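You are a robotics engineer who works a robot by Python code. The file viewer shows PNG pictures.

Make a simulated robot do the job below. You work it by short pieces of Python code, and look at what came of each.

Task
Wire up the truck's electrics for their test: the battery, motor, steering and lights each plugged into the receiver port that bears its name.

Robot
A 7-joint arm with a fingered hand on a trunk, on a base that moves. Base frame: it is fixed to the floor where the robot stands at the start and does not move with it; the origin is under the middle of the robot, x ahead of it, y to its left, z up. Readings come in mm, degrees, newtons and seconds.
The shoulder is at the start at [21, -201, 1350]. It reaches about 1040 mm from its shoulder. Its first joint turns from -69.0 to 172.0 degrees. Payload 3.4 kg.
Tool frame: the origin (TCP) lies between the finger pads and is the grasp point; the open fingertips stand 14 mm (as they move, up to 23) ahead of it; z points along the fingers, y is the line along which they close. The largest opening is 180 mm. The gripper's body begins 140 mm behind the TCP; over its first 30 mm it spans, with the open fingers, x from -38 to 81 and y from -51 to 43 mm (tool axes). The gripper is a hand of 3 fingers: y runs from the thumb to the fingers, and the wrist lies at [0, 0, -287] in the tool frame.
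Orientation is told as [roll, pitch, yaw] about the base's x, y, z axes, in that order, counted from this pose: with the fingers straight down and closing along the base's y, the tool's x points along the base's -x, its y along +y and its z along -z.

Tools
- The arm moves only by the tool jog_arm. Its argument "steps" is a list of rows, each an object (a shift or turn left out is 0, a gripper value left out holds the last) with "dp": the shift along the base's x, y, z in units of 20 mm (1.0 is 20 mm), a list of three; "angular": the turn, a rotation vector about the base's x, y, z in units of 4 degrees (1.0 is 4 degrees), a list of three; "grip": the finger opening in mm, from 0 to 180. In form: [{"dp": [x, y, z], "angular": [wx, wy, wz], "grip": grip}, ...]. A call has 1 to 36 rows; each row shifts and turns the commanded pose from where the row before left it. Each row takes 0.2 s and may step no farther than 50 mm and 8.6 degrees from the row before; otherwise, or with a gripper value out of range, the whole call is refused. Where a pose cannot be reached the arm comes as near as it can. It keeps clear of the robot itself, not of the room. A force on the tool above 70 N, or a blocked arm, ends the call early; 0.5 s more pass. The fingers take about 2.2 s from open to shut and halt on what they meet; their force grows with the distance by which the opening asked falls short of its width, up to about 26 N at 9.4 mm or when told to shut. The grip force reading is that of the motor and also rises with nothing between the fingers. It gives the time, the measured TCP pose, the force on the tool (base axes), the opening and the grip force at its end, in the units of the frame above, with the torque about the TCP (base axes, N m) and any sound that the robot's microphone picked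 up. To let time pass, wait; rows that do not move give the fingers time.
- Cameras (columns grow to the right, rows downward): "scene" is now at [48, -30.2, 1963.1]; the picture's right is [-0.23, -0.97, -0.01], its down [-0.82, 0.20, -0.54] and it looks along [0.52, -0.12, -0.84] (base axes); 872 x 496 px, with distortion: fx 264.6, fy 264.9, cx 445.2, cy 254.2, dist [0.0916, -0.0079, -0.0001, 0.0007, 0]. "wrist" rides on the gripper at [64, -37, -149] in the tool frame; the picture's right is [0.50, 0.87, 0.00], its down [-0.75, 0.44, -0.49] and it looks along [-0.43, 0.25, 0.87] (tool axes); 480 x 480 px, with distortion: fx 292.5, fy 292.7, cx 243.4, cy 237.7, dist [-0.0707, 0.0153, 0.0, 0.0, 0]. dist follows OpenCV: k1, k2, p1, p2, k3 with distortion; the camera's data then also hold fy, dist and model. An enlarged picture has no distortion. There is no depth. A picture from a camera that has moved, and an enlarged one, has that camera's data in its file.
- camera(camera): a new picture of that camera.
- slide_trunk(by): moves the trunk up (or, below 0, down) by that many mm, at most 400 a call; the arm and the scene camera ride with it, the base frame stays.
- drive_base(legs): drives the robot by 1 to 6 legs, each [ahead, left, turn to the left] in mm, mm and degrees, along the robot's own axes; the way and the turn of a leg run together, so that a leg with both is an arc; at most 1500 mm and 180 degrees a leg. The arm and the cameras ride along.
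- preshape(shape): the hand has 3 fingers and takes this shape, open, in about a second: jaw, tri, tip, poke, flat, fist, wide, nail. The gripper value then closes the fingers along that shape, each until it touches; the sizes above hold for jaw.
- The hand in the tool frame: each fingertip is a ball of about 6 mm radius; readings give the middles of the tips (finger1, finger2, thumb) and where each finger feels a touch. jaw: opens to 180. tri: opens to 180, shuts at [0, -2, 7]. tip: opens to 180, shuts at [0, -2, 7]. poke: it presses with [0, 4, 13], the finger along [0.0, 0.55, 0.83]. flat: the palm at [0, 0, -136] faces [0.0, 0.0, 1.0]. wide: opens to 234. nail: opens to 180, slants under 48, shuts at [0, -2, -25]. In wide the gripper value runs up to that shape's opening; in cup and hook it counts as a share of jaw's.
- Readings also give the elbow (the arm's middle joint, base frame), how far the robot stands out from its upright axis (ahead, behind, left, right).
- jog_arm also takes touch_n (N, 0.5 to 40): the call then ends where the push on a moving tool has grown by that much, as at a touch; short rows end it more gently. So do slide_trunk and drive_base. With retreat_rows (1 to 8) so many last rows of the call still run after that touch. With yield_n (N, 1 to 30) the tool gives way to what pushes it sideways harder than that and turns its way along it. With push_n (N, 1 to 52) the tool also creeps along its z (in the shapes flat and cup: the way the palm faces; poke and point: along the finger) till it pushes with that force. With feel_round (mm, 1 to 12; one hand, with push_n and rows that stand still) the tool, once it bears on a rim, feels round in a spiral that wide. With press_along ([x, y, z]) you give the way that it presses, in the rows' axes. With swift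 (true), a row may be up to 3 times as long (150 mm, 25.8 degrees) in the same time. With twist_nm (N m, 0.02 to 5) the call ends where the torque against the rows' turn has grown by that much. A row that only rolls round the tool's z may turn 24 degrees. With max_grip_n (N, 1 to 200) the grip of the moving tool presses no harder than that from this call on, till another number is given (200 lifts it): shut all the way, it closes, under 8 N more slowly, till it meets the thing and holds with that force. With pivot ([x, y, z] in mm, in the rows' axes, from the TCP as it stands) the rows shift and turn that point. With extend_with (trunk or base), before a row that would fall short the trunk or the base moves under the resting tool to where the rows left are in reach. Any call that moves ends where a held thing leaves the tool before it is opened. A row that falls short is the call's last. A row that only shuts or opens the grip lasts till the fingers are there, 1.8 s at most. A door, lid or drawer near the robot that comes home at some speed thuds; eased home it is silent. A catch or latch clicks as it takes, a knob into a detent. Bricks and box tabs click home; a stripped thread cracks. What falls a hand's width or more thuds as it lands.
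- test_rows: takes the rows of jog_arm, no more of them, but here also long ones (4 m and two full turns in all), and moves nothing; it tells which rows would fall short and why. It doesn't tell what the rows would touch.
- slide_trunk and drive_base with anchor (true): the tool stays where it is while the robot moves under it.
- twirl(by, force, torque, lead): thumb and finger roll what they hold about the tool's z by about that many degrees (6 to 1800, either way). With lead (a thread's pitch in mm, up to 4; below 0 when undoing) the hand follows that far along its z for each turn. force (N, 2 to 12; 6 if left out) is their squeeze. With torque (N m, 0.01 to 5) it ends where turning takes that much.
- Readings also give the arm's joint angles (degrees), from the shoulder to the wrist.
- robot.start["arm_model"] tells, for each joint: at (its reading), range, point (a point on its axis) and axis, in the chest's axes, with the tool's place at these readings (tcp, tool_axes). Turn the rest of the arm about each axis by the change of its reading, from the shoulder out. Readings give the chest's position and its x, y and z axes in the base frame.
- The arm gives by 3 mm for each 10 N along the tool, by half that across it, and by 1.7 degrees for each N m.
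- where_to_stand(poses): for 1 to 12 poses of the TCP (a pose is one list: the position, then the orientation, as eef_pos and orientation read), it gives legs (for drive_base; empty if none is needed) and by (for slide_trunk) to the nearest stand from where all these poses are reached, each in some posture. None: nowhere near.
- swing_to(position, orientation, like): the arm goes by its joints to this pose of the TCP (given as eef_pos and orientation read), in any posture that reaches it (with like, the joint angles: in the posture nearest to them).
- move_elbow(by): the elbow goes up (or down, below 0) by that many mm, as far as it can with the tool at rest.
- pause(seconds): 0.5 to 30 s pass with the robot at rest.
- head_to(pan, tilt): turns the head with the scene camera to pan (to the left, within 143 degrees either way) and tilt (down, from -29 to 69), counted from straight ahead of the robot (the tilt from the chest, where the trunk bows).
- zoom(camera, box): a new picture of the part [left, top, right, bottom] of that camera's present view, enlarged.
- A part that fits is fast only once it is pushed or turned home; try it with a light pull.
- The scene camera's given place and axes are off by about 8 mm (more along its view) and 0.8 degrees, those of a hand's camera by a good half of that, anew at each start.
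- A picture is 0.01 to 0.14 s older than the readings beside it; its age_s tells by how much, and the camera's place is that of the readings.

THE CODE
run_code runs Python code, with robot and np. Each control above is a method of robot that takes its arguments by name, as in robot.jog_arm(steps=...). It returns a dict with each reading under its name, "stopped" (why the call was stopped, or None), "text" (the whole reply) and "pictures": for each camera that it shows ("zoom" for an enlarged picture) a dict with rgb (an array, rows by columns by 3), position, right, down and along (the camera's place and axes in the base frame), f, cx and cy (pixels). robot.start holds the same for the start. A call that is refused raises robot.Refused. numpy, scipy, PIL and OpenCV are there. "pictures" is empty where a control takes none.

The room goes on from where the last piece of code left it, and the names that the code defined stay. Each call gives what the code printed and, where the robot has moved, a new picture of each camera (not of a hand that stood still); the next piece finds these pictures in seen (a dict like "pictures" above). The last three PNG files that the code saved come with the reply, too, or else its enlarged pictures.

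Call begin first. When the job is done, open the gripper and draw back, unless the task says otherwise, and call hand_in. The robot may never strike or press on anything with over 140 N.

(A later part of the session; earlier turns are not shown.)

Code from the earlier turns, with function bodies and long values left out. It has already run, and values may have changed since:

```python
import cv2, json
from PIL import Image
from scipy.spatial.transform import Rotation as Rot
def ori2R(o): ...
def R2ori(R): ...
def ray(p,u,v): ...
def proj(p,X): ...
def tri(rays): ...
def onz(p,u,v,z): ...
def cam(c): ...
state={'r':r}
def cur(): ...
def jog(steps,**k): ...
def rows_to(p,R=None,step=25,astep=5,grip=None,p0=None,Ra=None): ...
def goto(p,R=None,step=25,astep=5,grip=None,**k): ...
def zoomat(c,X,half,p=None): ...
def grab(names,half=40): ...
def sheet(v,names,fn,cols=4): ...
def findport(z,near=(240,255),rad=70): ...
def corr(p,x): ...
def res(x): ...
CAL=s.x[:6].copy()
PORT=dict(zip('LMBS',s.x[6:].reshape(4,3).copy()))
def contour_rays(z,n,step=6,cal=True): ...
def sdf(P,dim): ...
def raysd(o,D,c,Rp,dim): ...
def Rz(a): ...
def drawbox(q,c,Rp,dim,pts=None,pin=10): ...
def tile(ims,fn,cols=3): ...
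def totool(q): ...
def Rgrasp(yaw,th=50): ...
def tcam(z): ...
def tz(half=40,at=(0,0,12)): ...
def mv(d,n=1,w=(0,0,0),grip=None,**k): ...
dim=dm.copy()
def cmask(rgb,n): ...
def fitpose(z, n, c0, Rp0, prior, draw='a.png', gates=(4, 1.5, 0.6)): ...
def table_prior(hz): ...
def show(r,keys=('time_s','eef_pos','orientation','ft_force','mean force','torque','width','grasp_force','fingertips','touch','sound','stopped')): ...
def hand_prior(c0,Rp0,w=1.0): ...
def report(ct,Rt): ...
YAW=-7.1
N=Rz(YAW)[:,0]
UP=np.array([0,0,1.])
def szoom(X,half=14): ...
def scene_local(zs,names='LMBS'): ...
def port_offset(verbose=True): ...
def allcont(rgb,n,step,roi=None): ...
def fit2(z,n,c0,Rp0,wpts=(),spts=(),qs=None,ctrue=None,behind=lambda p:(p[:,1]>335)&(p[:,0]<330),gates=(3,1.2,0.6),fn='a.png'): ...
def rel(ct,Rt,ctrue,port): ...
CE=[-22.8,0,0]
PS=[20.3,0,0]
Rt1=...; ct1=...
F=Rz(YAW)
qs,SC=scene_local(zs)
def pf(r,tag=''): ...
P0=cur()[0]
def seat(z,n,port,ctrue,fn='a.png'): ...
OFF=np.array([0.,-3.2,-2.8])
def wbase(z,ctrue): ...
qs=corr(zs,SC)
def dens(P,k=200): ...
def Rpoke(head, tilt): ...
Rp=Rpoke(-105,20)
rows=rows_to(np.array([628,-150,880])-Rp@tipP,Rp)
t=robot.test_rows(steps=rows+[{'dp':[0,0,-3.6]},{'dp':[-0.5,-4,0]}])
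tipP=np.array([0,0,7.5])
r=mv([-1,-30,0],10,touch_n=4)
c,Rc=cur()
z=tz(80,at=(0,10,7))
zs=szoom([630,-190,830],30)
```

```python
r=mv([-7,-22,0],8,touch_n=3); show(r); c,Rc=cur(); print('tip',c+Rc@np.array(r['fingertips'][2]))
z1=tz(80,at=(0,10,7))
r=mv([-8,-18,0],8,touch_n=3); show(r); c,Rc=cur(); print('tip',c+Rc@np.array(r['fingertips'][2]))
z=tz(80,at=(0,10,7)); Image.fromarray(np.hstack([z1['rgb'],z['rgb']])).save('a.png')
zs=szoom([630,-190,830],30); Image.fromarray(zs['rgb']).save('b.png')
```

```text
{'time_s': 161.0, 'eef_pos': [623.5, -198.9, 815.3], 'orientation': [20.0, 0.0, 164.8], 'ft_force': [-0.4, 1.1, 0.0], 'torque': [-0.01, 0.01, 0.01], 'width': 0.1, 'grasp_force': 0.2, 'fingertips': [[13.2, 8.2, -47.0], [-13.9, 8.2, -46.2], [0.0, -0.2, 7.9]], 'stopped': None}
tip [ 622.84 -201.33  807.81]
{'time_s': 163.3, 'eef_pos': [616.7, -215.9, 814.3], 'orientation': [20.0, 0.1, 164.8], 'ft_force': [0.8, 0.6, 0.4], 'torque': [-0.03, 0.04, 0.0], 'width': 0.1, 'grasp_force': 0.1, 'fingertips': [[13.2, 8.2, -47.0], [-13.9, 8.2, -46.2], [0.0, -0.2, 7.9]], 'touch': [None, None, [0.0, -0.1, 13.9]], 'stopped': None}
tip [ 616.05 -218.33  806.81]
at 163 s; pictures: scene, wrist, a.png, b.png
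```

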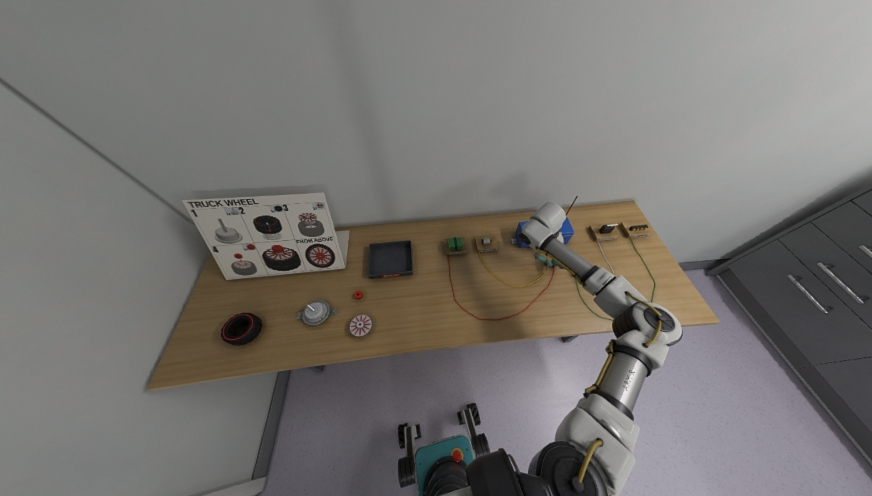

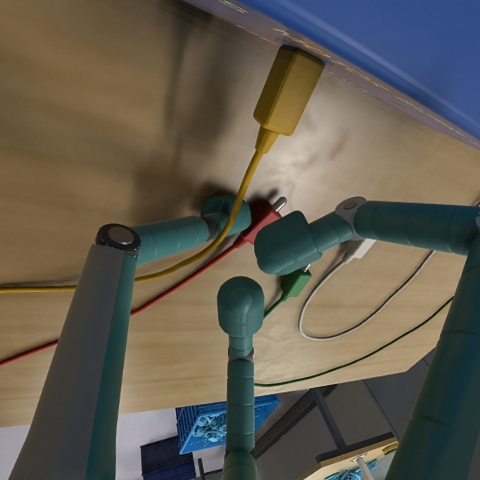

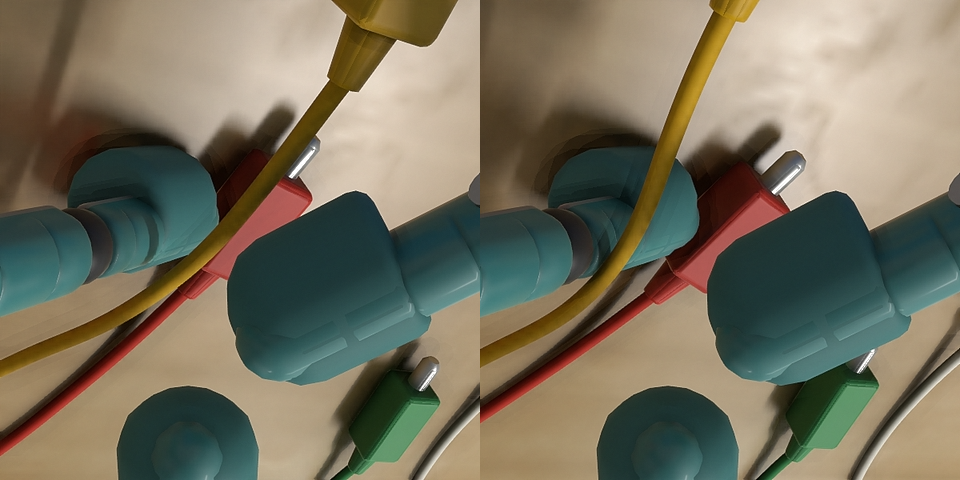

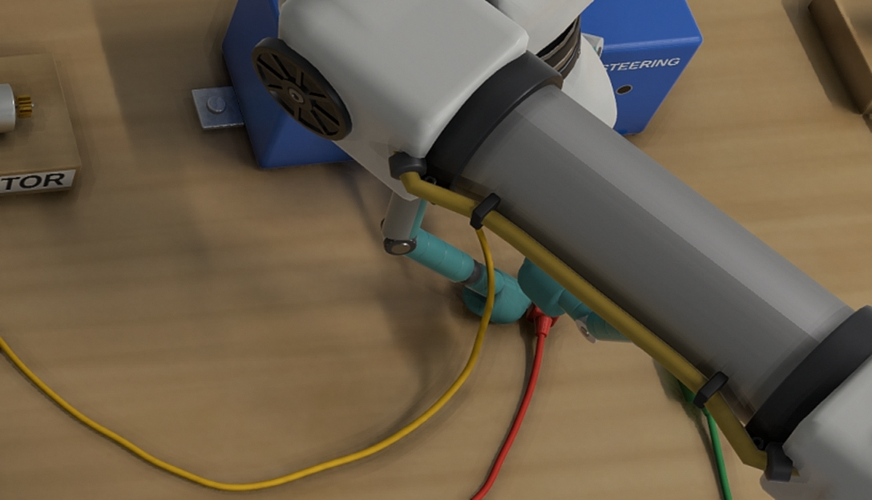

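```python
r=mv([-3,0.5,0]); r=mv([-7,-17,0],8,touch_n=3); show(r); c,Rc=cur(); print('tip',c+Rc@np.array(r['fingertips'][2]))
z1=tz(80,at=(0,10,7))
r=mv([10,25,1.5],6,touch_n=3); r=mv([20,60,2],8,touch_n=3); show(r)
z=tz(110,at=(0,20,7)); Image.fromarray(np.hstack([z1['rgb'],z['rgb']])).save('a.png')
zs=szoom([630,-190,830],30); Image.fromarray(zs['rgb']).save('b.png')
```

```text
{'time_s': 165.9, 'eef_pos': [605.8, -231.7, 814.5], 'orientation': [20.0, 0.0, 164.9], 'ft_force': [0.1, 0.0, -0.3], 'torque': [0.0, 0.01, 0.02], 'width': 0.1, 'grasp_force': 0.0, 'fingertips': [[13.2, 8.2, -47.0], [-13.9, 8.2, -46.2], [-0.3, 0.8, 7.1]], 'stopped': None}
tip [ 604.68 -234.69  808.1 ]
{'time_s': 170.9, 'eef_pos': [634.7, -147.5, 815.7], 'orientation': [20.0, 0.0, 164.8], 'ft_force': [-0.5, 0.2, 0.5], 'torque': [-0.01, 0.03, -0.04], 'width': 0.1, 'grasp_force': 0.0, 'fingertips': [[13.2, 8.2, -47.0], [-13.9, 8.2, -46.2], [-0.3, 0.8, 7.1]], 'stopped': None}
at 171 s; pictures: scene, wrist, a.png, b.png
```

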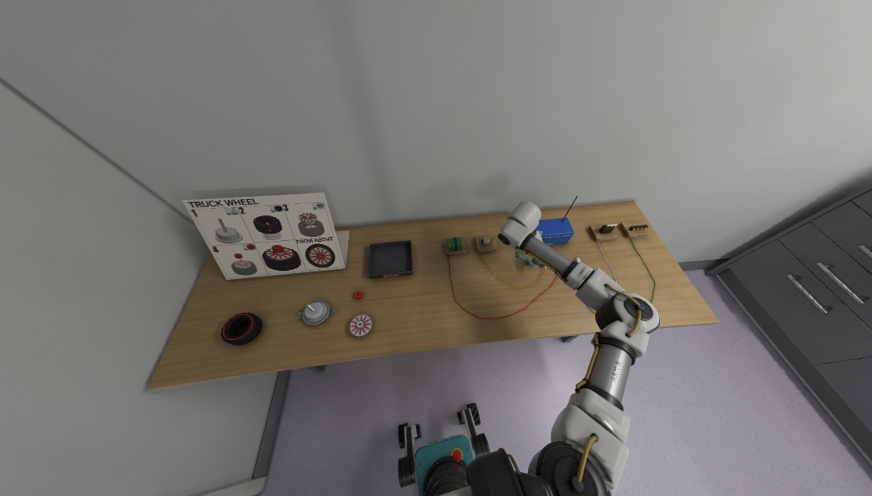

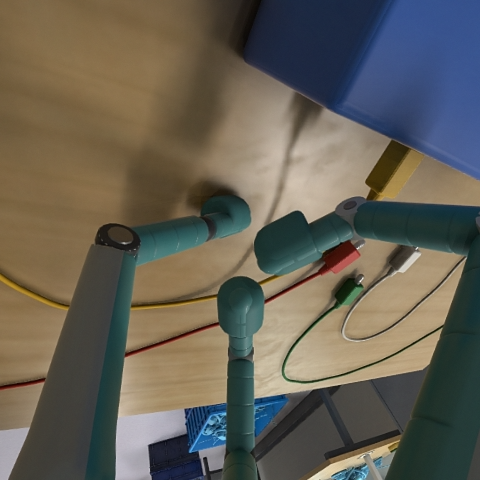

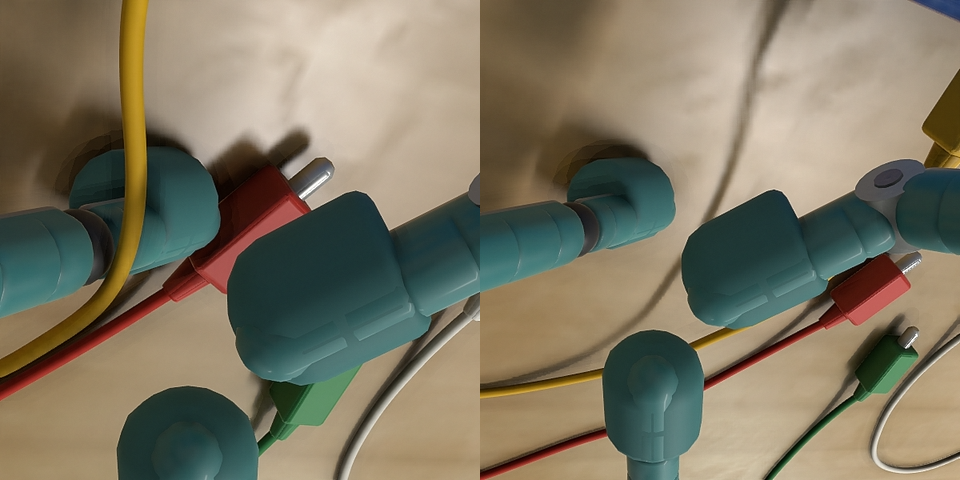

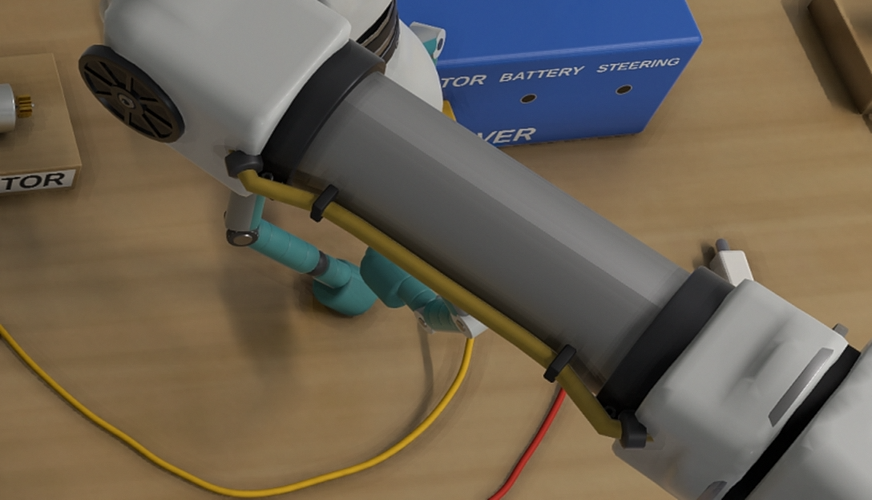

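```python
r=mv([0,5,70],5,touch_n=4); show(r)
r=goto([570,-190,965],ori2R([0,0,-195]))
r=robot.preshape(shape='jaw'); state['r']=r
r=jog([{'grip':120}])
for yw in(-90,0):
    r=goto([570,-200,965],ori2R([0,0,yw]),astep=7); print(r['joint angles'],r['stopped'])
r=goto([580,-250,890],Rgrasp(-25,35),astep=6); state['r']=robot.pause(seconds=0.5); show(state['r']); print(r['joint angles'])
ctrue=port_offset()
zs=szoom([610,-220,810],30); Image.fromarray(zs['rgb']).save('b.png')
z=zoomat('wrist',[603,-246,806],40); Image.fromarray(z['rgb']).save('a.png')
```

```text
{'time_s': 174.2, 'eef_pos': [635.2, -142.5, 885.2], 'orientation': [20.0, 0.1, 164.9], 'ft_force': [-0.9, 0.5, 0.1], 'torque': [0.02, -0.03, 0.03], 'width': 0.1, 'grasp_force': 0.1, 'fingertips': [[13.2, 8.2, -47.0], [-13.9, 8.2, -46.2], [-0.3, 0.8, 7.1]], 'stopped': None}
[97.1, 70.4, -69.1, 90.0, 89.7, -110.4, 20.1] None
[96.6, 71.1, -68.9, 91.2, 89.7, -109.7, -69.7] None
{'time_s': 189.7, 'eef_pos': [580.9, -250.7, 891.0], 'orientation': [-34.7, -0.1, 64.8], 'ft_force': [0.1, 0.5, -0.1], 'mean force': [-0.2, 0.02, -0.13], 'torque': [0.01, -0.02, 0.01], 'width': 120.7, 'grasp_force': 0.0, 'fingertips': [[57.4, 32.3, 6.8], [-57.7, 32.6, 6.5], [-0.1, -66.8, 6.8]], 'stopped': None}
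[80.0, 94.5, -76.8, 119.9, 58.9, -64.5, -120.8]
L area ratio 1.21; B area ratio 1.18; S area ratio 1.18; tcp corr [-1.87 -1.2  -2.73] res [ 0.04  0.05 -0.   -0.03 -0.02  0.  ]
at 190 s; pictures: scene, wrist, b.png, a.png
```

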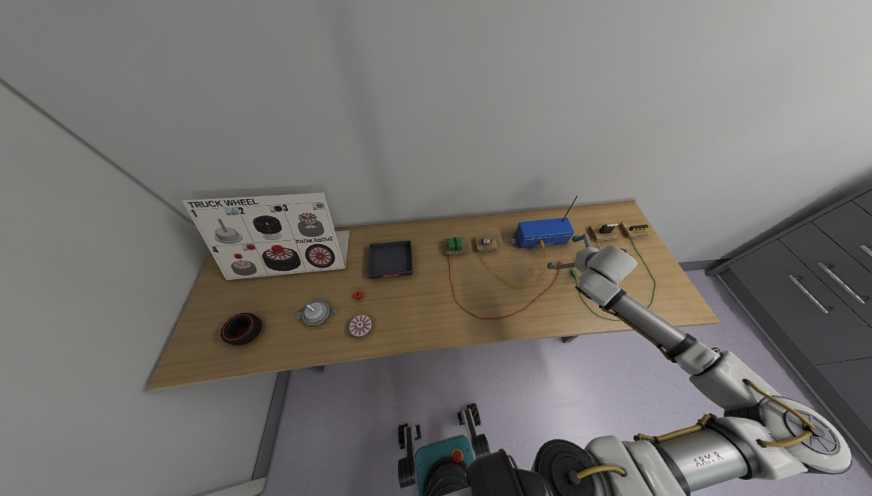

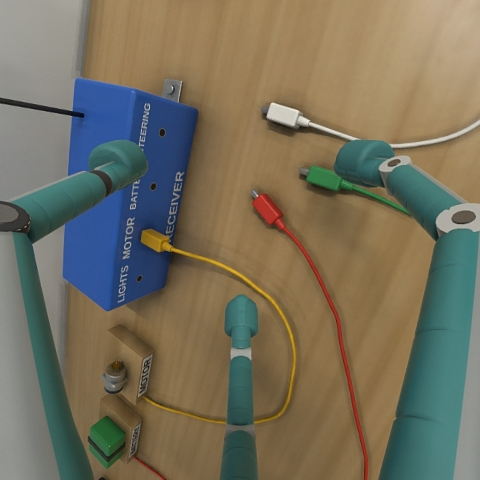

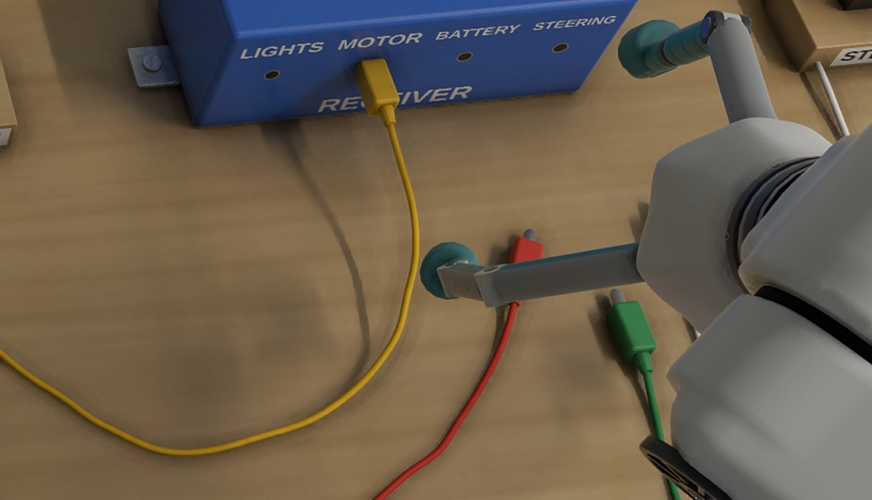

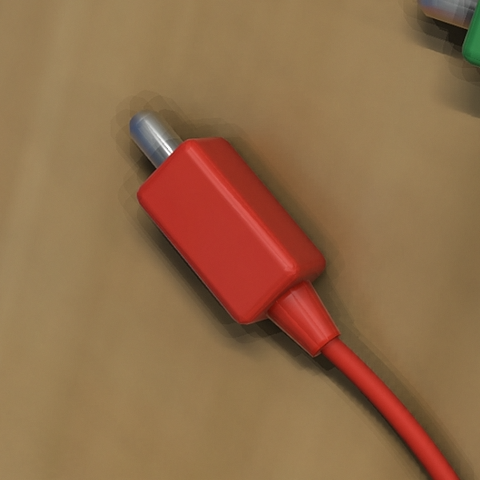

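```python
ZC=806.8
def locate(n,guess,yaw,half=45,hz=None,fn='a.png'):
    c,Rc=cur(); g=Rc.T@(np.array(guess,float)-c)
    z=tz(half,at=g)
    ct,Rt=fitpose(z,n,g,Rc.T@Rz(yaw),table_prior(ZC-c[2] if hz is None else hz),draw=fn,gates=(7,3,1.2,0.6))
    P=c+Rc@ct; yw=Rot.from_matrix(Rc@Rt).as_euler('xyz',degrees=True)[2]
    print(n,'at',P,'yaw',round(yw,1),'axis pt in plug frame',(np.array([0,0,7])-ct)@Rt)
    return P,yw,ct,Rt
c,Rc=cur(); qq=corr(z,CAL); g=onz(qq,232,232,ZC); g2=onz(qq,143,125,ZC); yw=np.degrees(np.arctan2(*(g2-g)[1::-1])); print(g,yw)
P,yw,_,_=locate('R',g,yw)
def pregrasp(P,yw,h): return P+Rz(yw)@np.array([-8.0,0,11.5+h])
Rg=Rgrasp(yw)
r=goto(pregrasp(P,yw,55),Rg,grip=28,step=10,astep=3); r=jog([{},{},{}])
r=goto(pregrasp(P,yw,16),Rg,step=6,touch_n=3); state['r']=robot.pause(seconds=0.5); show(state['r'])
P,yw,_,_=locate('R',P,yw,fn='c.png')
zs=szoom([590,-220,810],30); Image.fromarray(zs['rgb']).save('b.png')
```

```text
[ 604.1  -249.63  806.8 ] -35.99175170043422
fit rms 0.103 n 110
R at [ 605.4  -248.75  806.81] yaw -36.3 axis pt in plug frame [-14.67 -15.62  78.37]
{'time_s': 194.8, 'eef_pos': [597.7, -242.9, 833.2], 'orientation': [-50.1, 0.0, 53.3], 'ft_force': [-0.9, -0.5, 0.1], 'mean force': [-0.13, -0.06, 0.21], 'torque': [0.04, 0.0, 0.01], 'width': 27.9, 'grasp_force': 0.0, 'fingertips': [[18.8, 9.9, 7.1], [-17.9, 9.8, 7.3], [0.0, -20.9, 7.8]], 'stopped': None}
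fit rms 0.11 n 105
R at [ 605.02 -248.24  806.82] yaw -36.5 axis pt in plug frame [-3.39 -0.09 21.94]
at 195 s; pictures: scene, wrist, a.png, c.png, b.png
```

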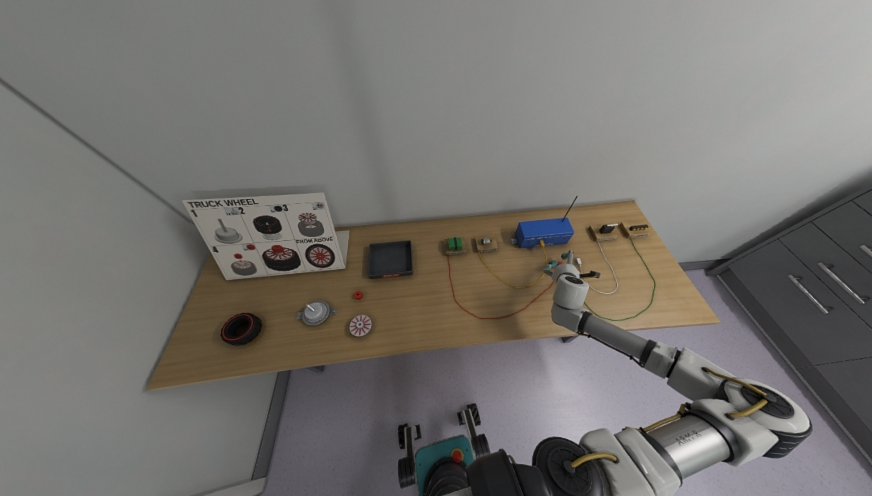

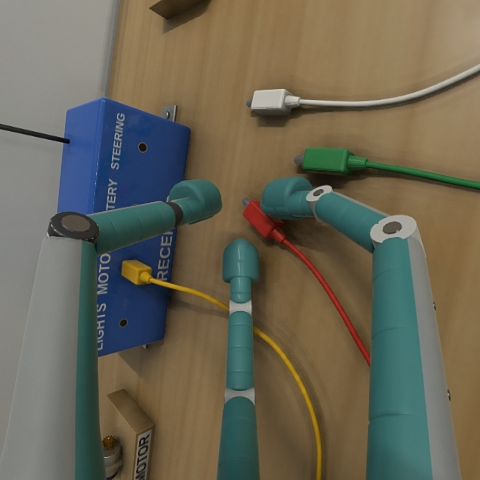

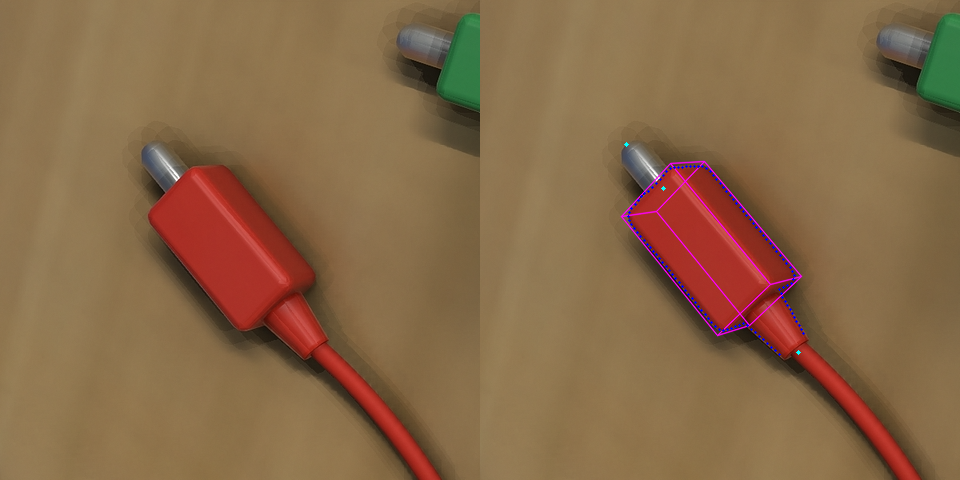

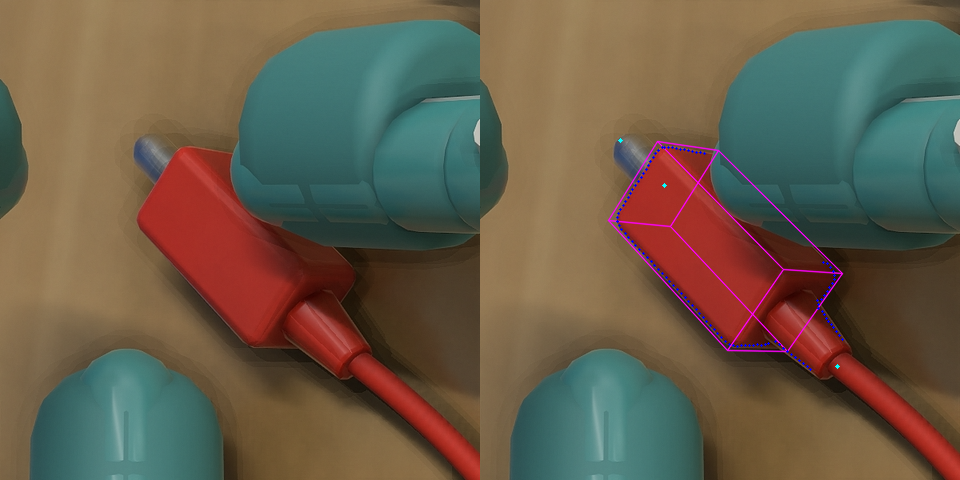

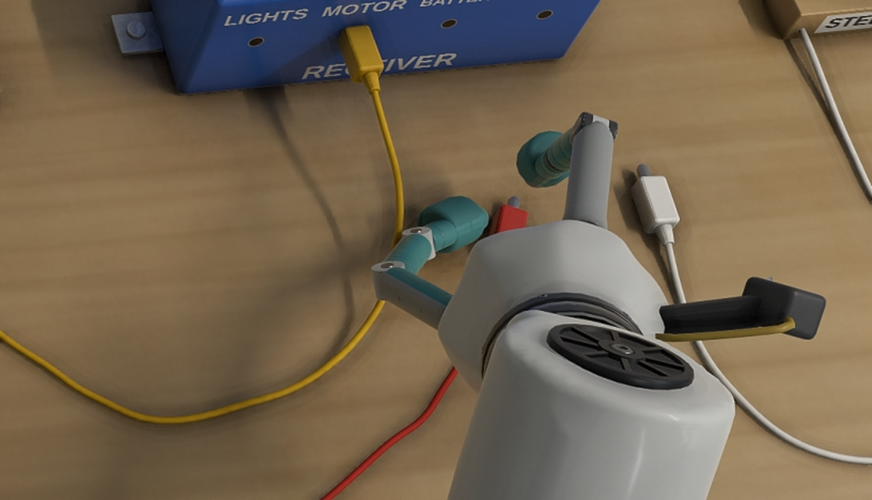

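```python
def descend(n,P,yw):
    r=mv([0,0,-9],3,grip=24,touch_n=3)
    r=mv([0,0,-10],16,touch_n=2.2); show(r)
    r=mv([0,0,0.6]); state['r']=robot.pause(seconds=0.5)
    return locate(n,P,yw,hz=-17.7+6.3-0.4,fn='c.png')
def close(ct,Rt,yw):
    a=(np.array([0,0,7])-ct)@Rt
    d=Rz(yw)@np.array([-2.6-a[0],-a[1],0]); print('shift',d)
    r=mv(d,grip=20); r=mv([0,0,-1.0],2); show(r)
    r=jog([{'grip':13},{},{}]); 
    r=jog([{'grip':8},{},{}]); show(r)
    r=mv([0,0,10],4); show(r)
    r=jog([{'grip':3},{},{},{}]); show(r)
P,yw,ct,Rt=descend('R',P,yw)
a=(np.array([0,0,7])-ct)@Rt
if abs(a[1])<2.5 and abs(a[0]+3)<3 and cur()[0][2]<820.5:
    close(ct,Rt,yw)
    z=tz(40); Image.fromarray(z['rgb']).save('a.png')
```

```text
{'time_s': 199.2, 'eef_pos': [597.9, -243.1, 818.3], 'orientation': [-50.1, 0.0, 53.2], 'ft_force': [0.3, 0.3, 0.7], 'torque': [0.04, -0.03, 0.0], 'width': 24.1, 'grasp_force': 0.0, 'fingertips': [[16.1, 7.5, 6.9], [-15.0, 9.0, 7.1], [0.2, -19.2, 6.7]], 'touch': [[14.3, 12.0, 15.0], [-13.0, 11.6, 14.0], None], 'stopped': "stopped in row 14: the force on the tool changed by as much as was asked; the commanded pose now lies on the row's line, as far along as the tool got"}
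fit rms 0.119 n 137
R at [ 605.4  -248.36  807.01] yaw -36.4 axis pt in plug frame [-4.   -0.04  7.33]
shift [ 1.15 -0.79  0.  ]
{'time_s': 202.3, 'eef_pos': [599.6, -244.7, 818.0], 'orientation': [-50.1, 0.0, 53.3], 'ft_force': [-0.7, -0.7, -0.2], 'torque': [0.0, 0.03, 0.02], 'width': 19.9, 'grasp_force': 0.1, 'fingertips': [[14.2, 7.7, 6.8], [-15.3, 8.5, 6.9], [-0.2, -16.2, 6.7]], 'stopped': None}
{'time_s': 204.7, 'eef_pos': [599.5, -244.9, 817.6], 'orientation': [-50.1, 0.0, 53.3], 'ft_force': [-0.4, -0.2, -0.1], 'mean force': [0.25, 0.0, 0.26], 'torque': [-0.02, 0.03, 0.01], 'width': 13.9, 'grasp_force': 17.5, 'fingertips': [[10.0, 3.0, 6.1], [-9.8, 3.5, 5.5], [-0.4, -4.5, 3.0]], 'touch': [[6.1, 3.5, 6.2], [-6.4, 3.2, 6.2], [0.4, -0.9, 5.0]], 'stopped': 'stopped in row 1: the held thing left the tool; the commanded pose is now the measured one'}
{'time_s': 206.0, 'eef_pos': [600.1, -245.9, 827.3], 'orientation': [-50.1, 0.0, 53.5], 'ft_force': [0.0, -0.9, -0.2], 'torque': [0.03, 0.01, -0.01], 'width': 13.9, 'grasp_force': 16.3, 'fingertips': [[10.0, 3.0, 6.1], [-9.8, 3.5, 5.5], [-0.4, -4.5, 3.0]], 'touch': [[5.8, 2.9, 6.7], [-7.2, 3.1, 5.9], [0.5, -0.8, 5.3]], 'stopped': None}
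{'time_s': 206.9, 'eef_pos': [600.0, -246.0, 827.1], 'orientation': [-50.1, 0.0, 53.2], 'ft_force': [-1.0, -0.3, -0.4], 'mean force': [-0.24, 0.1, -0.09], 'torque': [0.03, -0.01, -0.03], 'width': 13.5, 'grasp_force': 26.2, 'fingertips': [[9.0, 3.2, 6.3], [-9.8, 3.5, 5.5], [-0.6, -3.5, 2.0]], 'touch': [[6.4, 3.0, 6.8], [-7.1, 3.3, 5.5], [-0.3, -0.2, 4.6]], 'stopped': None}
at 207 s; pictures: scene, wrist, c.png, a.png
```

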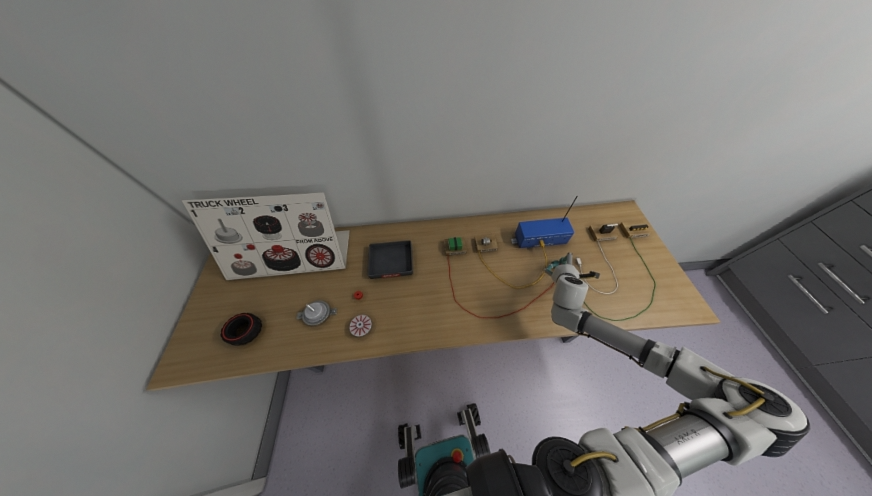

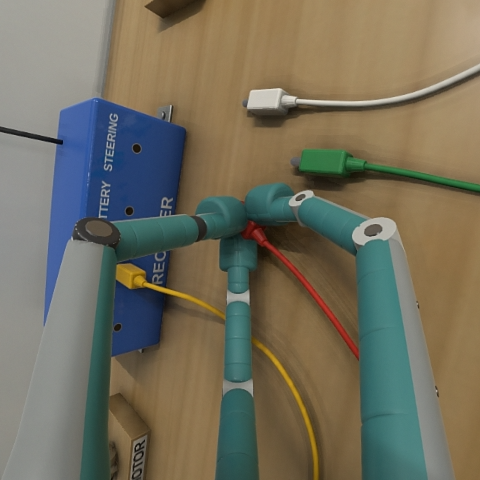

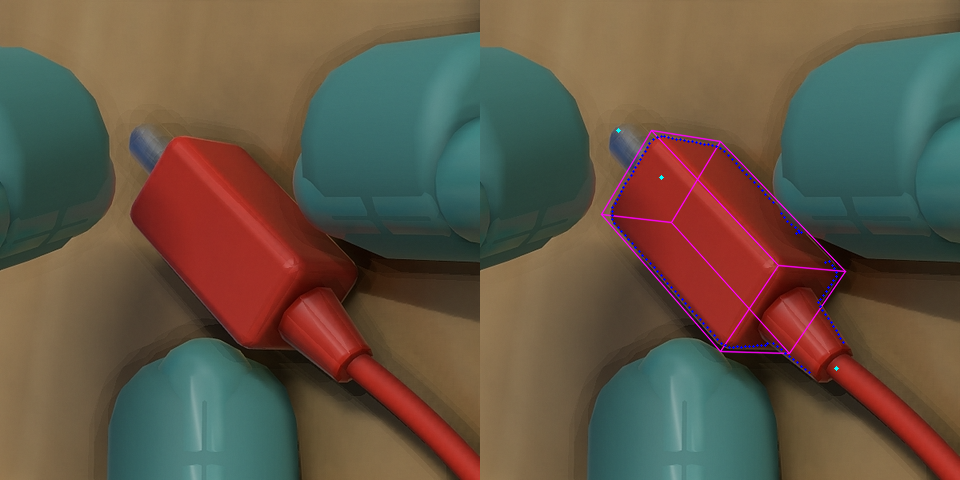

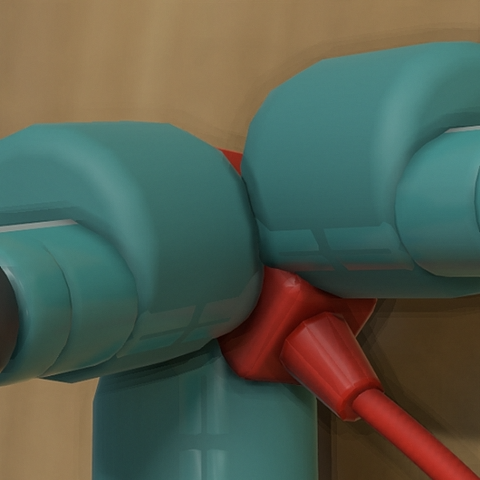

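```python
ctY,RtY=ct1.copy(),Rt1.copy()
def carry(port,th,back=35,via=None):
    Rin=Rgrasp(YAW,th); tip_t=np.array([0,-9,33.])
    tgt=PORT[port]-back*N-Rin@tip_t-OFF
    r=goto(tgt,Rin,step=6,astep=2,touch_n=6); state['r']=robot.pause(seconds=0.5); show(state['r'])
def look(port,back=35):
    global ctrue,zs,qs,SC,z,crop0
    ctrue=port_offset(); zs=szoom(PORT[port]-back*N,16); qs,SC=scene_local(zs); z=tz(40)
    _,Rc=cur(); u,v=proj(qs,ctrue+Rc@ctY).astype(int); crop0=np.array([min(max(u-120,0),632),min(max(v-120,0),260)]); print('crop origin',crop0)
    a=cv2.resize(z['rgb'],None,fx=2,fy=2,interpolation=cv2.INTER_CUBIC)
    b=cv2.resize(zs['rgb'][crop0[1]:crop0[1]+240,crop0[0]:crop0[0]+240],None,fx=4,fy=4,interpolation=cv2.INTER_CUBIC)
    Image.fromarray(a).save('a.png'); Image.fromarray(b).save('b.png')
OFF=np.array([0,-3.2,-2.8])
r=mv([0,0,25],5,touch_n=5); show(r)
carry('B',56,40); look('B',40)
```

```text
{'time_s': 208.6, 'eef_pos': [598.2, -244.5, 852.1], 'orientation': [-50.1, 0.0, 53.2], 'ft_force': [-0.8, 0.1, -0.1], 'torque': [0.03, 0.01, -0.02], 'width': 13.6, 'grasp_force': 26.4, 'fingertips': [[9.0, 3.2, 6.3], [-9.8, 3.5, 5.5], [-0.5, -2.7, 3.2]], 'touch': [[5.8, 3.0, 5.3], [-7.1, 2.9, 6.0], [0.4, -0.3, 5.5]], 'stopped': None}
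{'time_s': 213.2, 'eef_pos': [630.8, -241.2, 857.0], 'orientation': [-56.1, -0.2, 83.1], 'ft_force': [0.5, 0.7, 0.4], 'mean force': [0.3, -0.02, -0.69], 'torque': [-0.03, 0.01, 0.04], 'width': 11.6, 'grasp_force': 25.8, 'fingertips': [[9.0, 3.2, 6.3], [-9.9, 2.2, 4.9], [0.3, -4.0, 3.9]], 'touch': [[5.8, 2.7, 6.5], [-7.2, 2.5, 5.4], [0.9, 0.1, 6.2]], 'stopped': None}
L area ratio 1.22; B area ratio 1.19; S area ratio 1.19; tcp corr [ 0.47 -3.17 -3.65] res [ 0.29  0.09 -0.09  0.06 -0.18 -0.14]
scene cal [ 0.1  -0.82  1.33  0.12 -0.27  0.05] ['L', 'B', 'S'] [-0.07 -0.02  0.34 -0.01 -0.26  0.02]
crop origin [371 214]
at 213 s; pictures: scene, wrist, a.png, b.png
```

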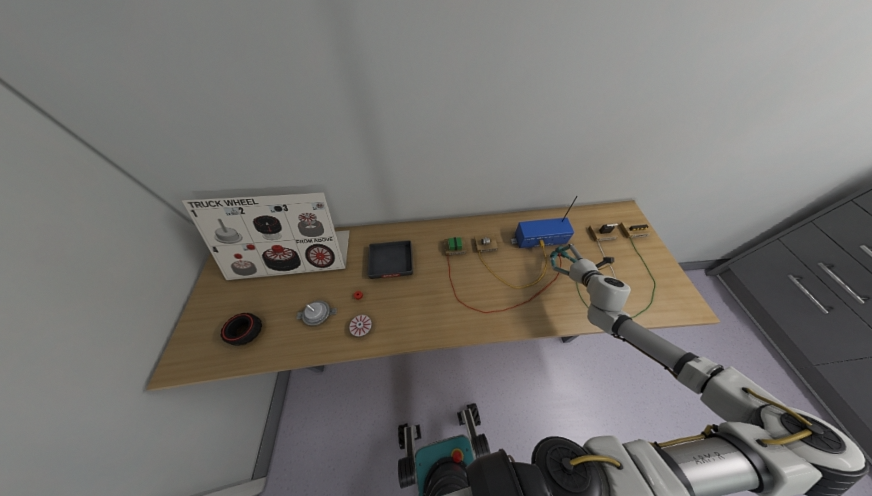

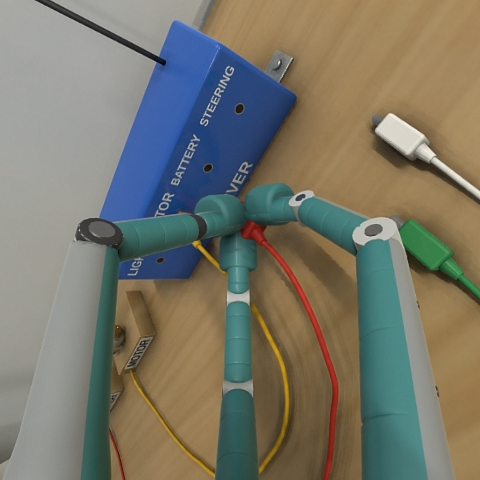

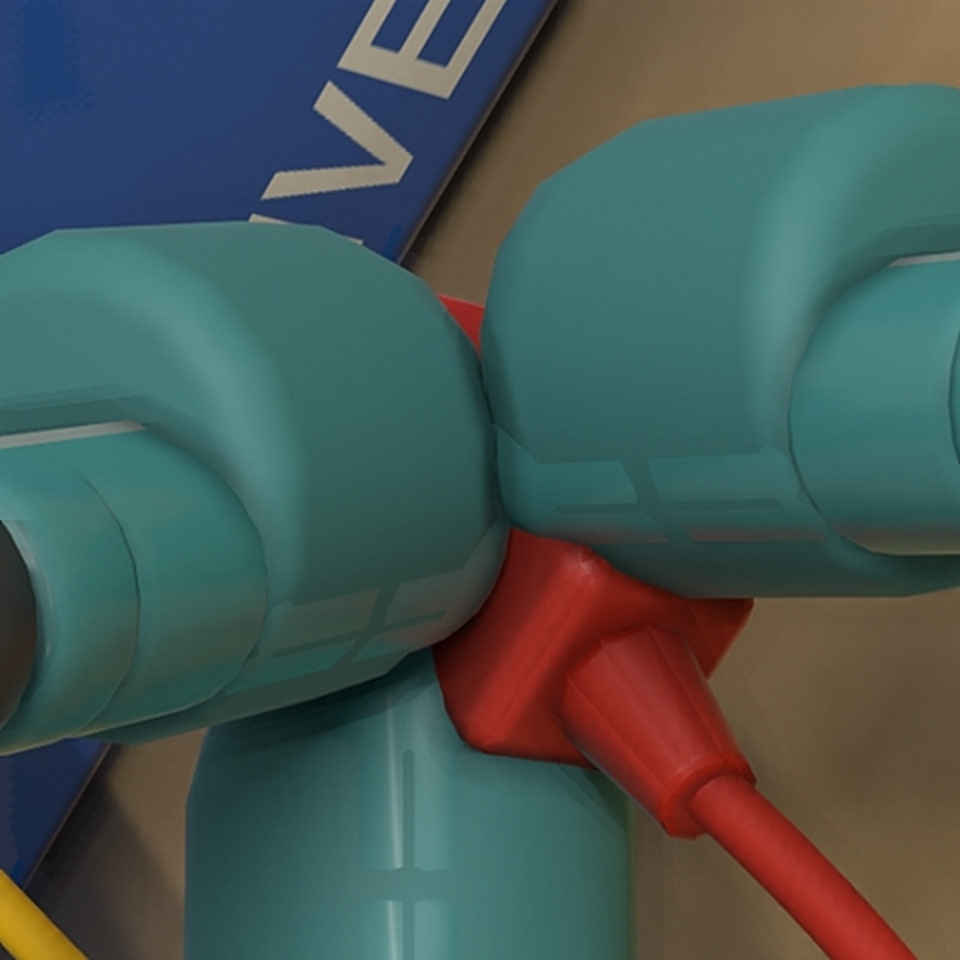

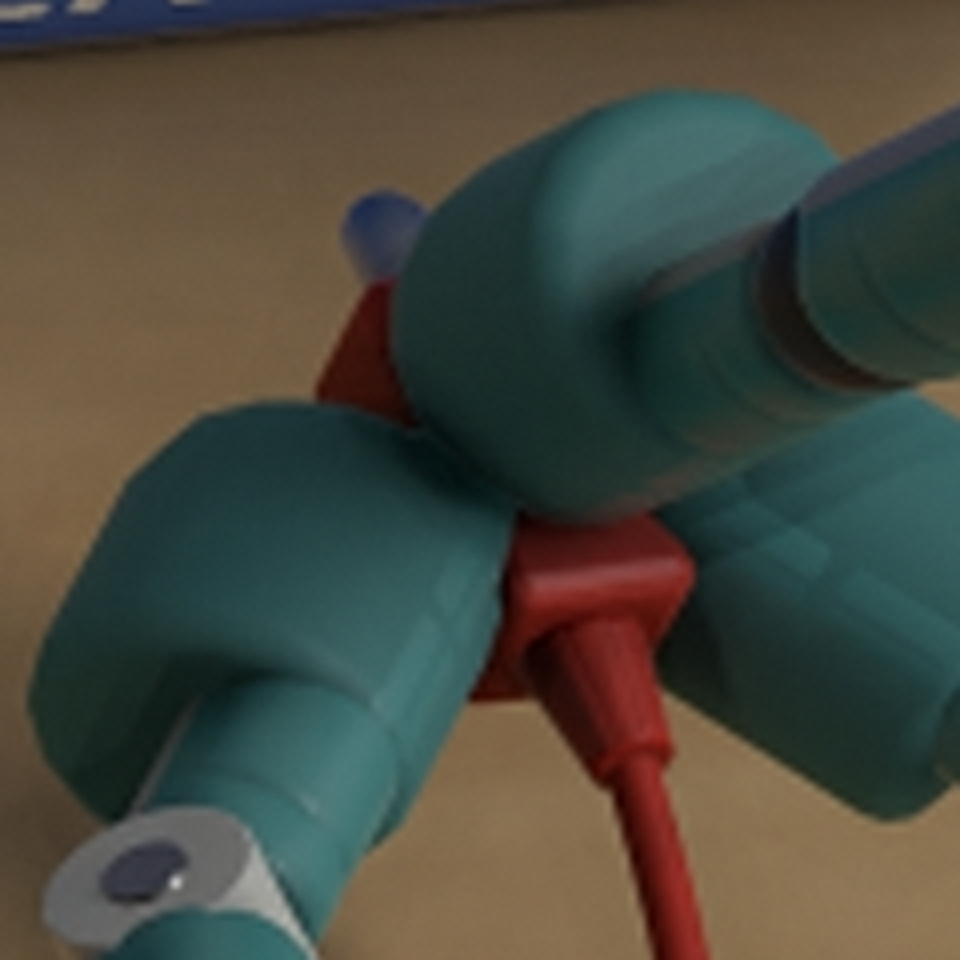

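```python
W2=lambda u,v:((u-0.5)/2,(v-0.5)/2)
S4=lambda u,v:(crop0[0]+(u-1.5)/4,crop0[1]+(v-1.5)/4)
ct1,Rt1=fit2(z,'R',ctY+[0,-1.5,-1.5],RtY,wpts=[(CE,W2(712,797),0.25)],spts=[(CE,S4(636,762),0.4),(PS,S4(387,234),0.4)],qs=qs,ctrue=ctrue)
tip=rel(ct1,Rt1,ctrue,'B')
```

```text
n 79 rms 0.19444736724051292 pt res [-0.21  1.36  0.25 -0.8  -0.35 -0.12]
sd [0.18 0.22 0.34 3.28 0.81 0.61]
pin tip in port frame [-39.83   0.46  -1.21] rpy [-6.68  6.15  0.46] plug in tool [-0.48  2.35 11.93]
tips in plug frame [[-5.4, -9.6, 0.7], [-6.1, 9.0, 4.5], [-4.2, -1.9, 9.2]]
at 213 s; pictures: a.png
```

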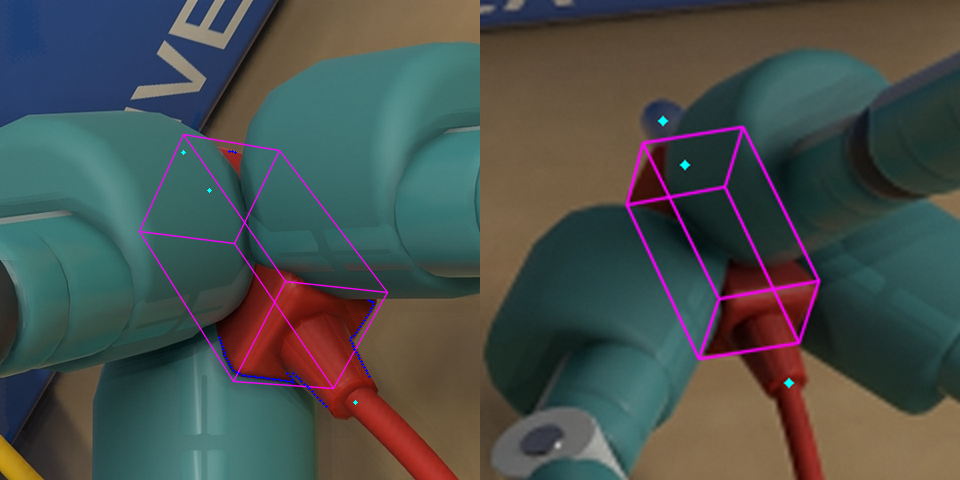

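```python
def align(port,gap,rot=True):
    global ctrue
    _,Rc=cur(); ax=Rc@Rt1[:,0]
    w=np.cross(ax,N); w=np.degrees(np.arcsin(np.linalg.norm(w)))*w/np.linalg.norm(w) if rot else np.zeros(3)
    Rn=Rot.from_rotvec(w,degrees=True).as_matrix()@Rc
    tgt=PORT[port]-gap*N-Rn@(ct1+Rt1@[22.8,0,0]); d=tgt-ctrue
    r=mv(d,max(2,int(np.linalg.norm(d)/3)),w=w,touch_n=4); state['r']=robot.pause(seconds=0.5); show(r,('eef_pos','orientation','ft_force','grasp_force','stopped'))
    ctrue=port_offset(); return rel(ct1,Rt1,ctrue,port)
def check(port):
    global z,zs,qs
    z=tz(40); zs=szoom(PORT[port]-20*N,16); qs=corr(zs,SC); _,Rc=cur()
    try: qs,_=scene_local(zs)
    except Exception as e: print('no scene cal')
    Image.fromarray(drawbox(qs,ctrue+Rc@ct1,Rc@Rt1,dim,pin=7.5)).save('b.png')
    Image.fromarray(drawbox(corr(tcam(z),CAL),ct1,Rt1,dim,pin=7.5)).save('a.png')
tip=align('B',25); tip=align('B',7,rot=False); check('B')
```

```text
{'eef_pos': [644.5, -244.3, 855.1], 'orientation': [-62.2, -0.1, 82.5], 'ft_force': [-0.4, 0.0, 0.0], 'grasp_force': 26.1, 'stopped': None}
L area ratio 1.22; B area ratio 1.2; S area ratio 1.19; tcp corr [ 0.28 -2.54 -3.8 ] res [ 0.33  0.12 -0.09  0.07 -0.23 -0.17]
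pin tip in port frame [-25.22  -0.69   0.03] rpy [-6.8   0.05 -0.16] plug in tool [-0.48  2.35 11.93]
tips in plug frame [[-5.4, -9.6, 0.7], [-6.1, 9.0, 4.5], [-4.2, -1.9, 9.2]]
{'eef_pos': [663.5, -246.2, 854.0], 'orientation': [-62.2, -0.1, 82.5], 'ft_force': [0.2, 0.2, -0.1], 'grasp_force': 26.2, 'stopped': None}
L area ratio 1.21; B area ratio 0.58; S area ratio 1.17; tcp corr [ 0.31 -2.82 -2.64] res [ 0.26  0.14 -0.25 -0.14]
pin tip in port frame [-5.96 -0.5   0.19] rpy [-6.8   0.05 -0.16] plug in tool [-0.48  2.35 11.93]
tips in plug frame [[-5.4, -9.6, 0.7], [-6.1, 9.0, 4.5], [-4.2, -1.9, 9.2]]
scene cal [ 0.2  -0.9   1.56  0.13 -0.27  0.07] ['L', 'B', 'S'] [-0.04 -0.04  0.25  0.05 -0.21 -0.01]
at 218 s; pictures: scene, wrist, b.png, a.png
```

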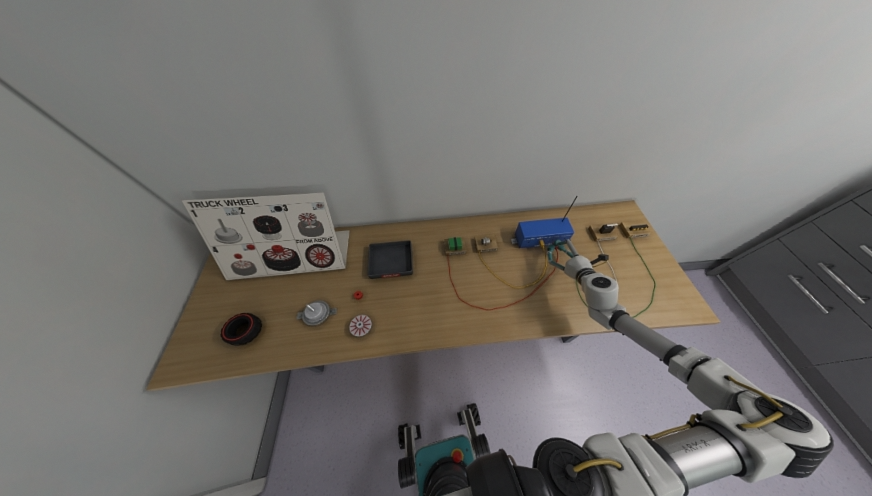

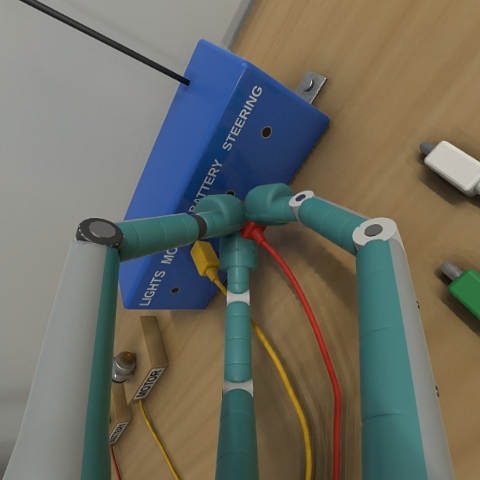

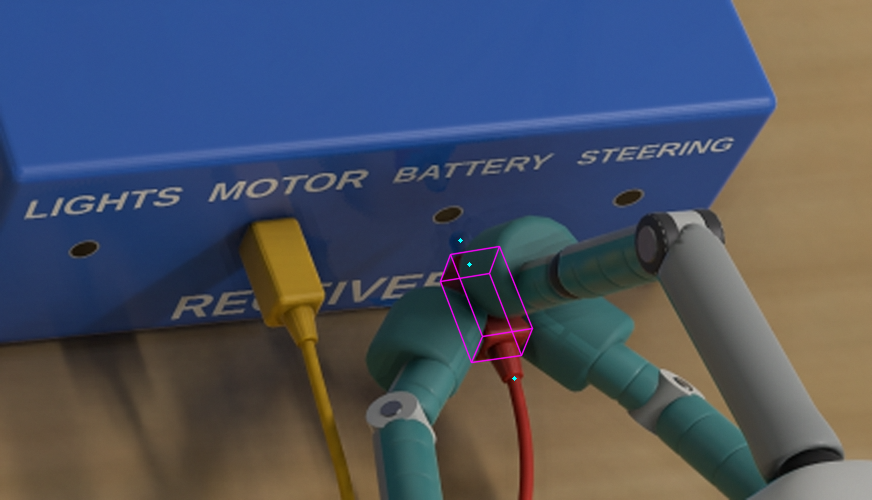

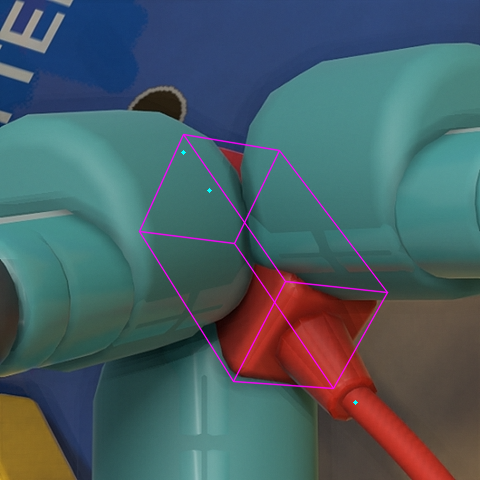

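```python
def push(port,tip):
    global P0,ctrue
    P0=cur()[0]; tot=tip[0]
    d=np.array([-2.5,0.2,0])-tip; r=mv(F@d,3,touch_n=4); tot=-2.5; snap=False
    for k in range(17):
        r=jog([{'dp':(N*0.75/20).tolist()}]*2+[{},{},{}],touch_n=12); tot+=1.5; f=pf(r,tot)
        snap=snap or 'snap' in r['text']
        if r['stopped'] or np.linalg.norm(f)>15 or (snap and f[0]<-12) or (tot<5 and np.linalg.norm(f)>5) or np.hypot(f[1],f[2])>5: break
    ctrue=port_offset(); rel(ct1,Rt1,ctrue,port); print('snap',snap); return snap
snap=push('B',tip); check('B')
```

```text
-1.0 d [4.16 1.42 0.1 ] F [ 0.17 -0.15  0.06] grip 26.1 tips [[9.0, 3.2, 6.3], [-9.8, 4.3, 6.0], [0.3, -4.0, 3.9]] [] 
0.5 d [3.71 0.97 0.6 ] F [ 0.07  0.12 -0.02] grip 26.2 tips [[9.0, 3.2, 6.3], [-9.8, 4.3, 6.0], [0.3, -4.0, 3.9]] [] 
2.0 d [ 7.    2.08 -0.1 ] F [-0.12 -0.61  0.21] grip 26.2 tips [[9.0, 3.2, 6.3], [-9.8, 4.3, 6.0], [0.3, -4.0, 3.9]] [] 
3.5 d [7.41 1.22 2.3 ] F [ 0.03 -0.03 -0.17] grip 26.1 tips [[9.0, 3.2, 6.3], [-9.0, 2.2, 5.5], [0.3, -4.0, 3.9]] [] 
5.0 d [9.02 0.42 0.6 ] F [-1.63 -0.96 -0.22] grip 26.4 tips [[9.0, 3.2, 6.3], [-9.8, 4.0, 6.5], [0.3, -4.0, 3.9]] [] 
6.5 d [8.87 1.61 0.1 ] F [-3.64 -0.51  0.09] grip 26.0 tips [[9.0, 3.2, 6.3], [-10.5, 3.6, 5.0], [0.3, -4.0, 3.9]] [] 
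8.0 d [9.25 1.76 0.3 ] F [-4.   -0.76 -0.02] grip 25.8 tips [[9.0, 3.2, 6.3], [-10.5, 3.6, 5.0], [0.0, -3.1, 3.7]] [] 
9.5 d [10.27  0.88  1.4 ] F [-5.09 -0.99 -0.22] grip 26.3 tips [[9.0, 3.2, 6.3], [-10.5, 3.6, 5.0], [0.0, -3.1, 3.7]] [] 
11.0 d [11.76  0.26  0.8 ] F [-7.49 -1.12  0.35] grip 25.8 tips [[8.5, 3.8, 4.1], [-10.5, 3.6, 5.0], [0.0, -3.1, 3.7]] [] 
12.5 d [13.36  0.35  1.3 ] F [-8.28 -0.83  0.57] grip 25.7 tips [[8.5, 3.8, 4.1], [-10.5, 3.6, 5.0], [0.0, -3.1, 3.7]] [] 
14.0 d [12.58  1.77  0.7 ] F [-9.19 -0.29  0.65] grip 26.1 tips [[8.5, 3.8, 4.1], [-10.5, 3.6, 5.0], [0.0, -3.1, 3.7]] [] 
15.5 d [14.92  0.75  1.4 ] F [-8.9  -1.23  0.65] grip 26.3 tips [[9.3, 3.8, 6.4], [-10.5, 3.6, 5.0], [0.0, -3.1, 3.7]] [] 
17.0 d [17.02  0.1   1.  ] F [-8.04 -0.37  0.51] grip 26.2 tips [[9.3, 3.8, 6.4], [-10.5, 3.6, 5.0], [0.0, -3.1, 3.7]] ['heard: snap'] 
18.5 d [17.22  0.13  1.1 ] F [-9.34 -0.82  0.01] grip 25.9 tips [[9.3, 3.8, 6.4], [-10.5, 3.6, 5.0], [0.0, -3.1, 3.7]] [] 
20.0 d [17.35  1.46  1.  ] F [-13.43  -0.77   0.8 ] grip 25.8 tips [[8.9, 3.7, 5.1], [-11.0, 5.3, 5.1], [0.3, -2.7, 2.8]] [] 
L area ratio 1.22; M area ratio 0.6; B area ratio 0.15; S area ratio 1.18; tcp corr [ 1.04 -4.24 -3.51] res [ 0.13  0.06 -0.12 -0.07]
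pin tip in port frame [12.24 -0.43  0.14] rpy [-6.9   0.35 -0.26] plug in tool [-0.48  2.35 11.93]
tips in plug frame [[-6.7, -9.5, 0.8], [-7.4, 10.4, 1.8], [-5.7, -1.8, 8.6]]
snap True
scene cal [-1.04 -0.59  0.29  0.11 -0.22 -0.04] ['L'] [-0. -0.]
at 237 s; pictures: scene, wrist, b.png, a.png
```

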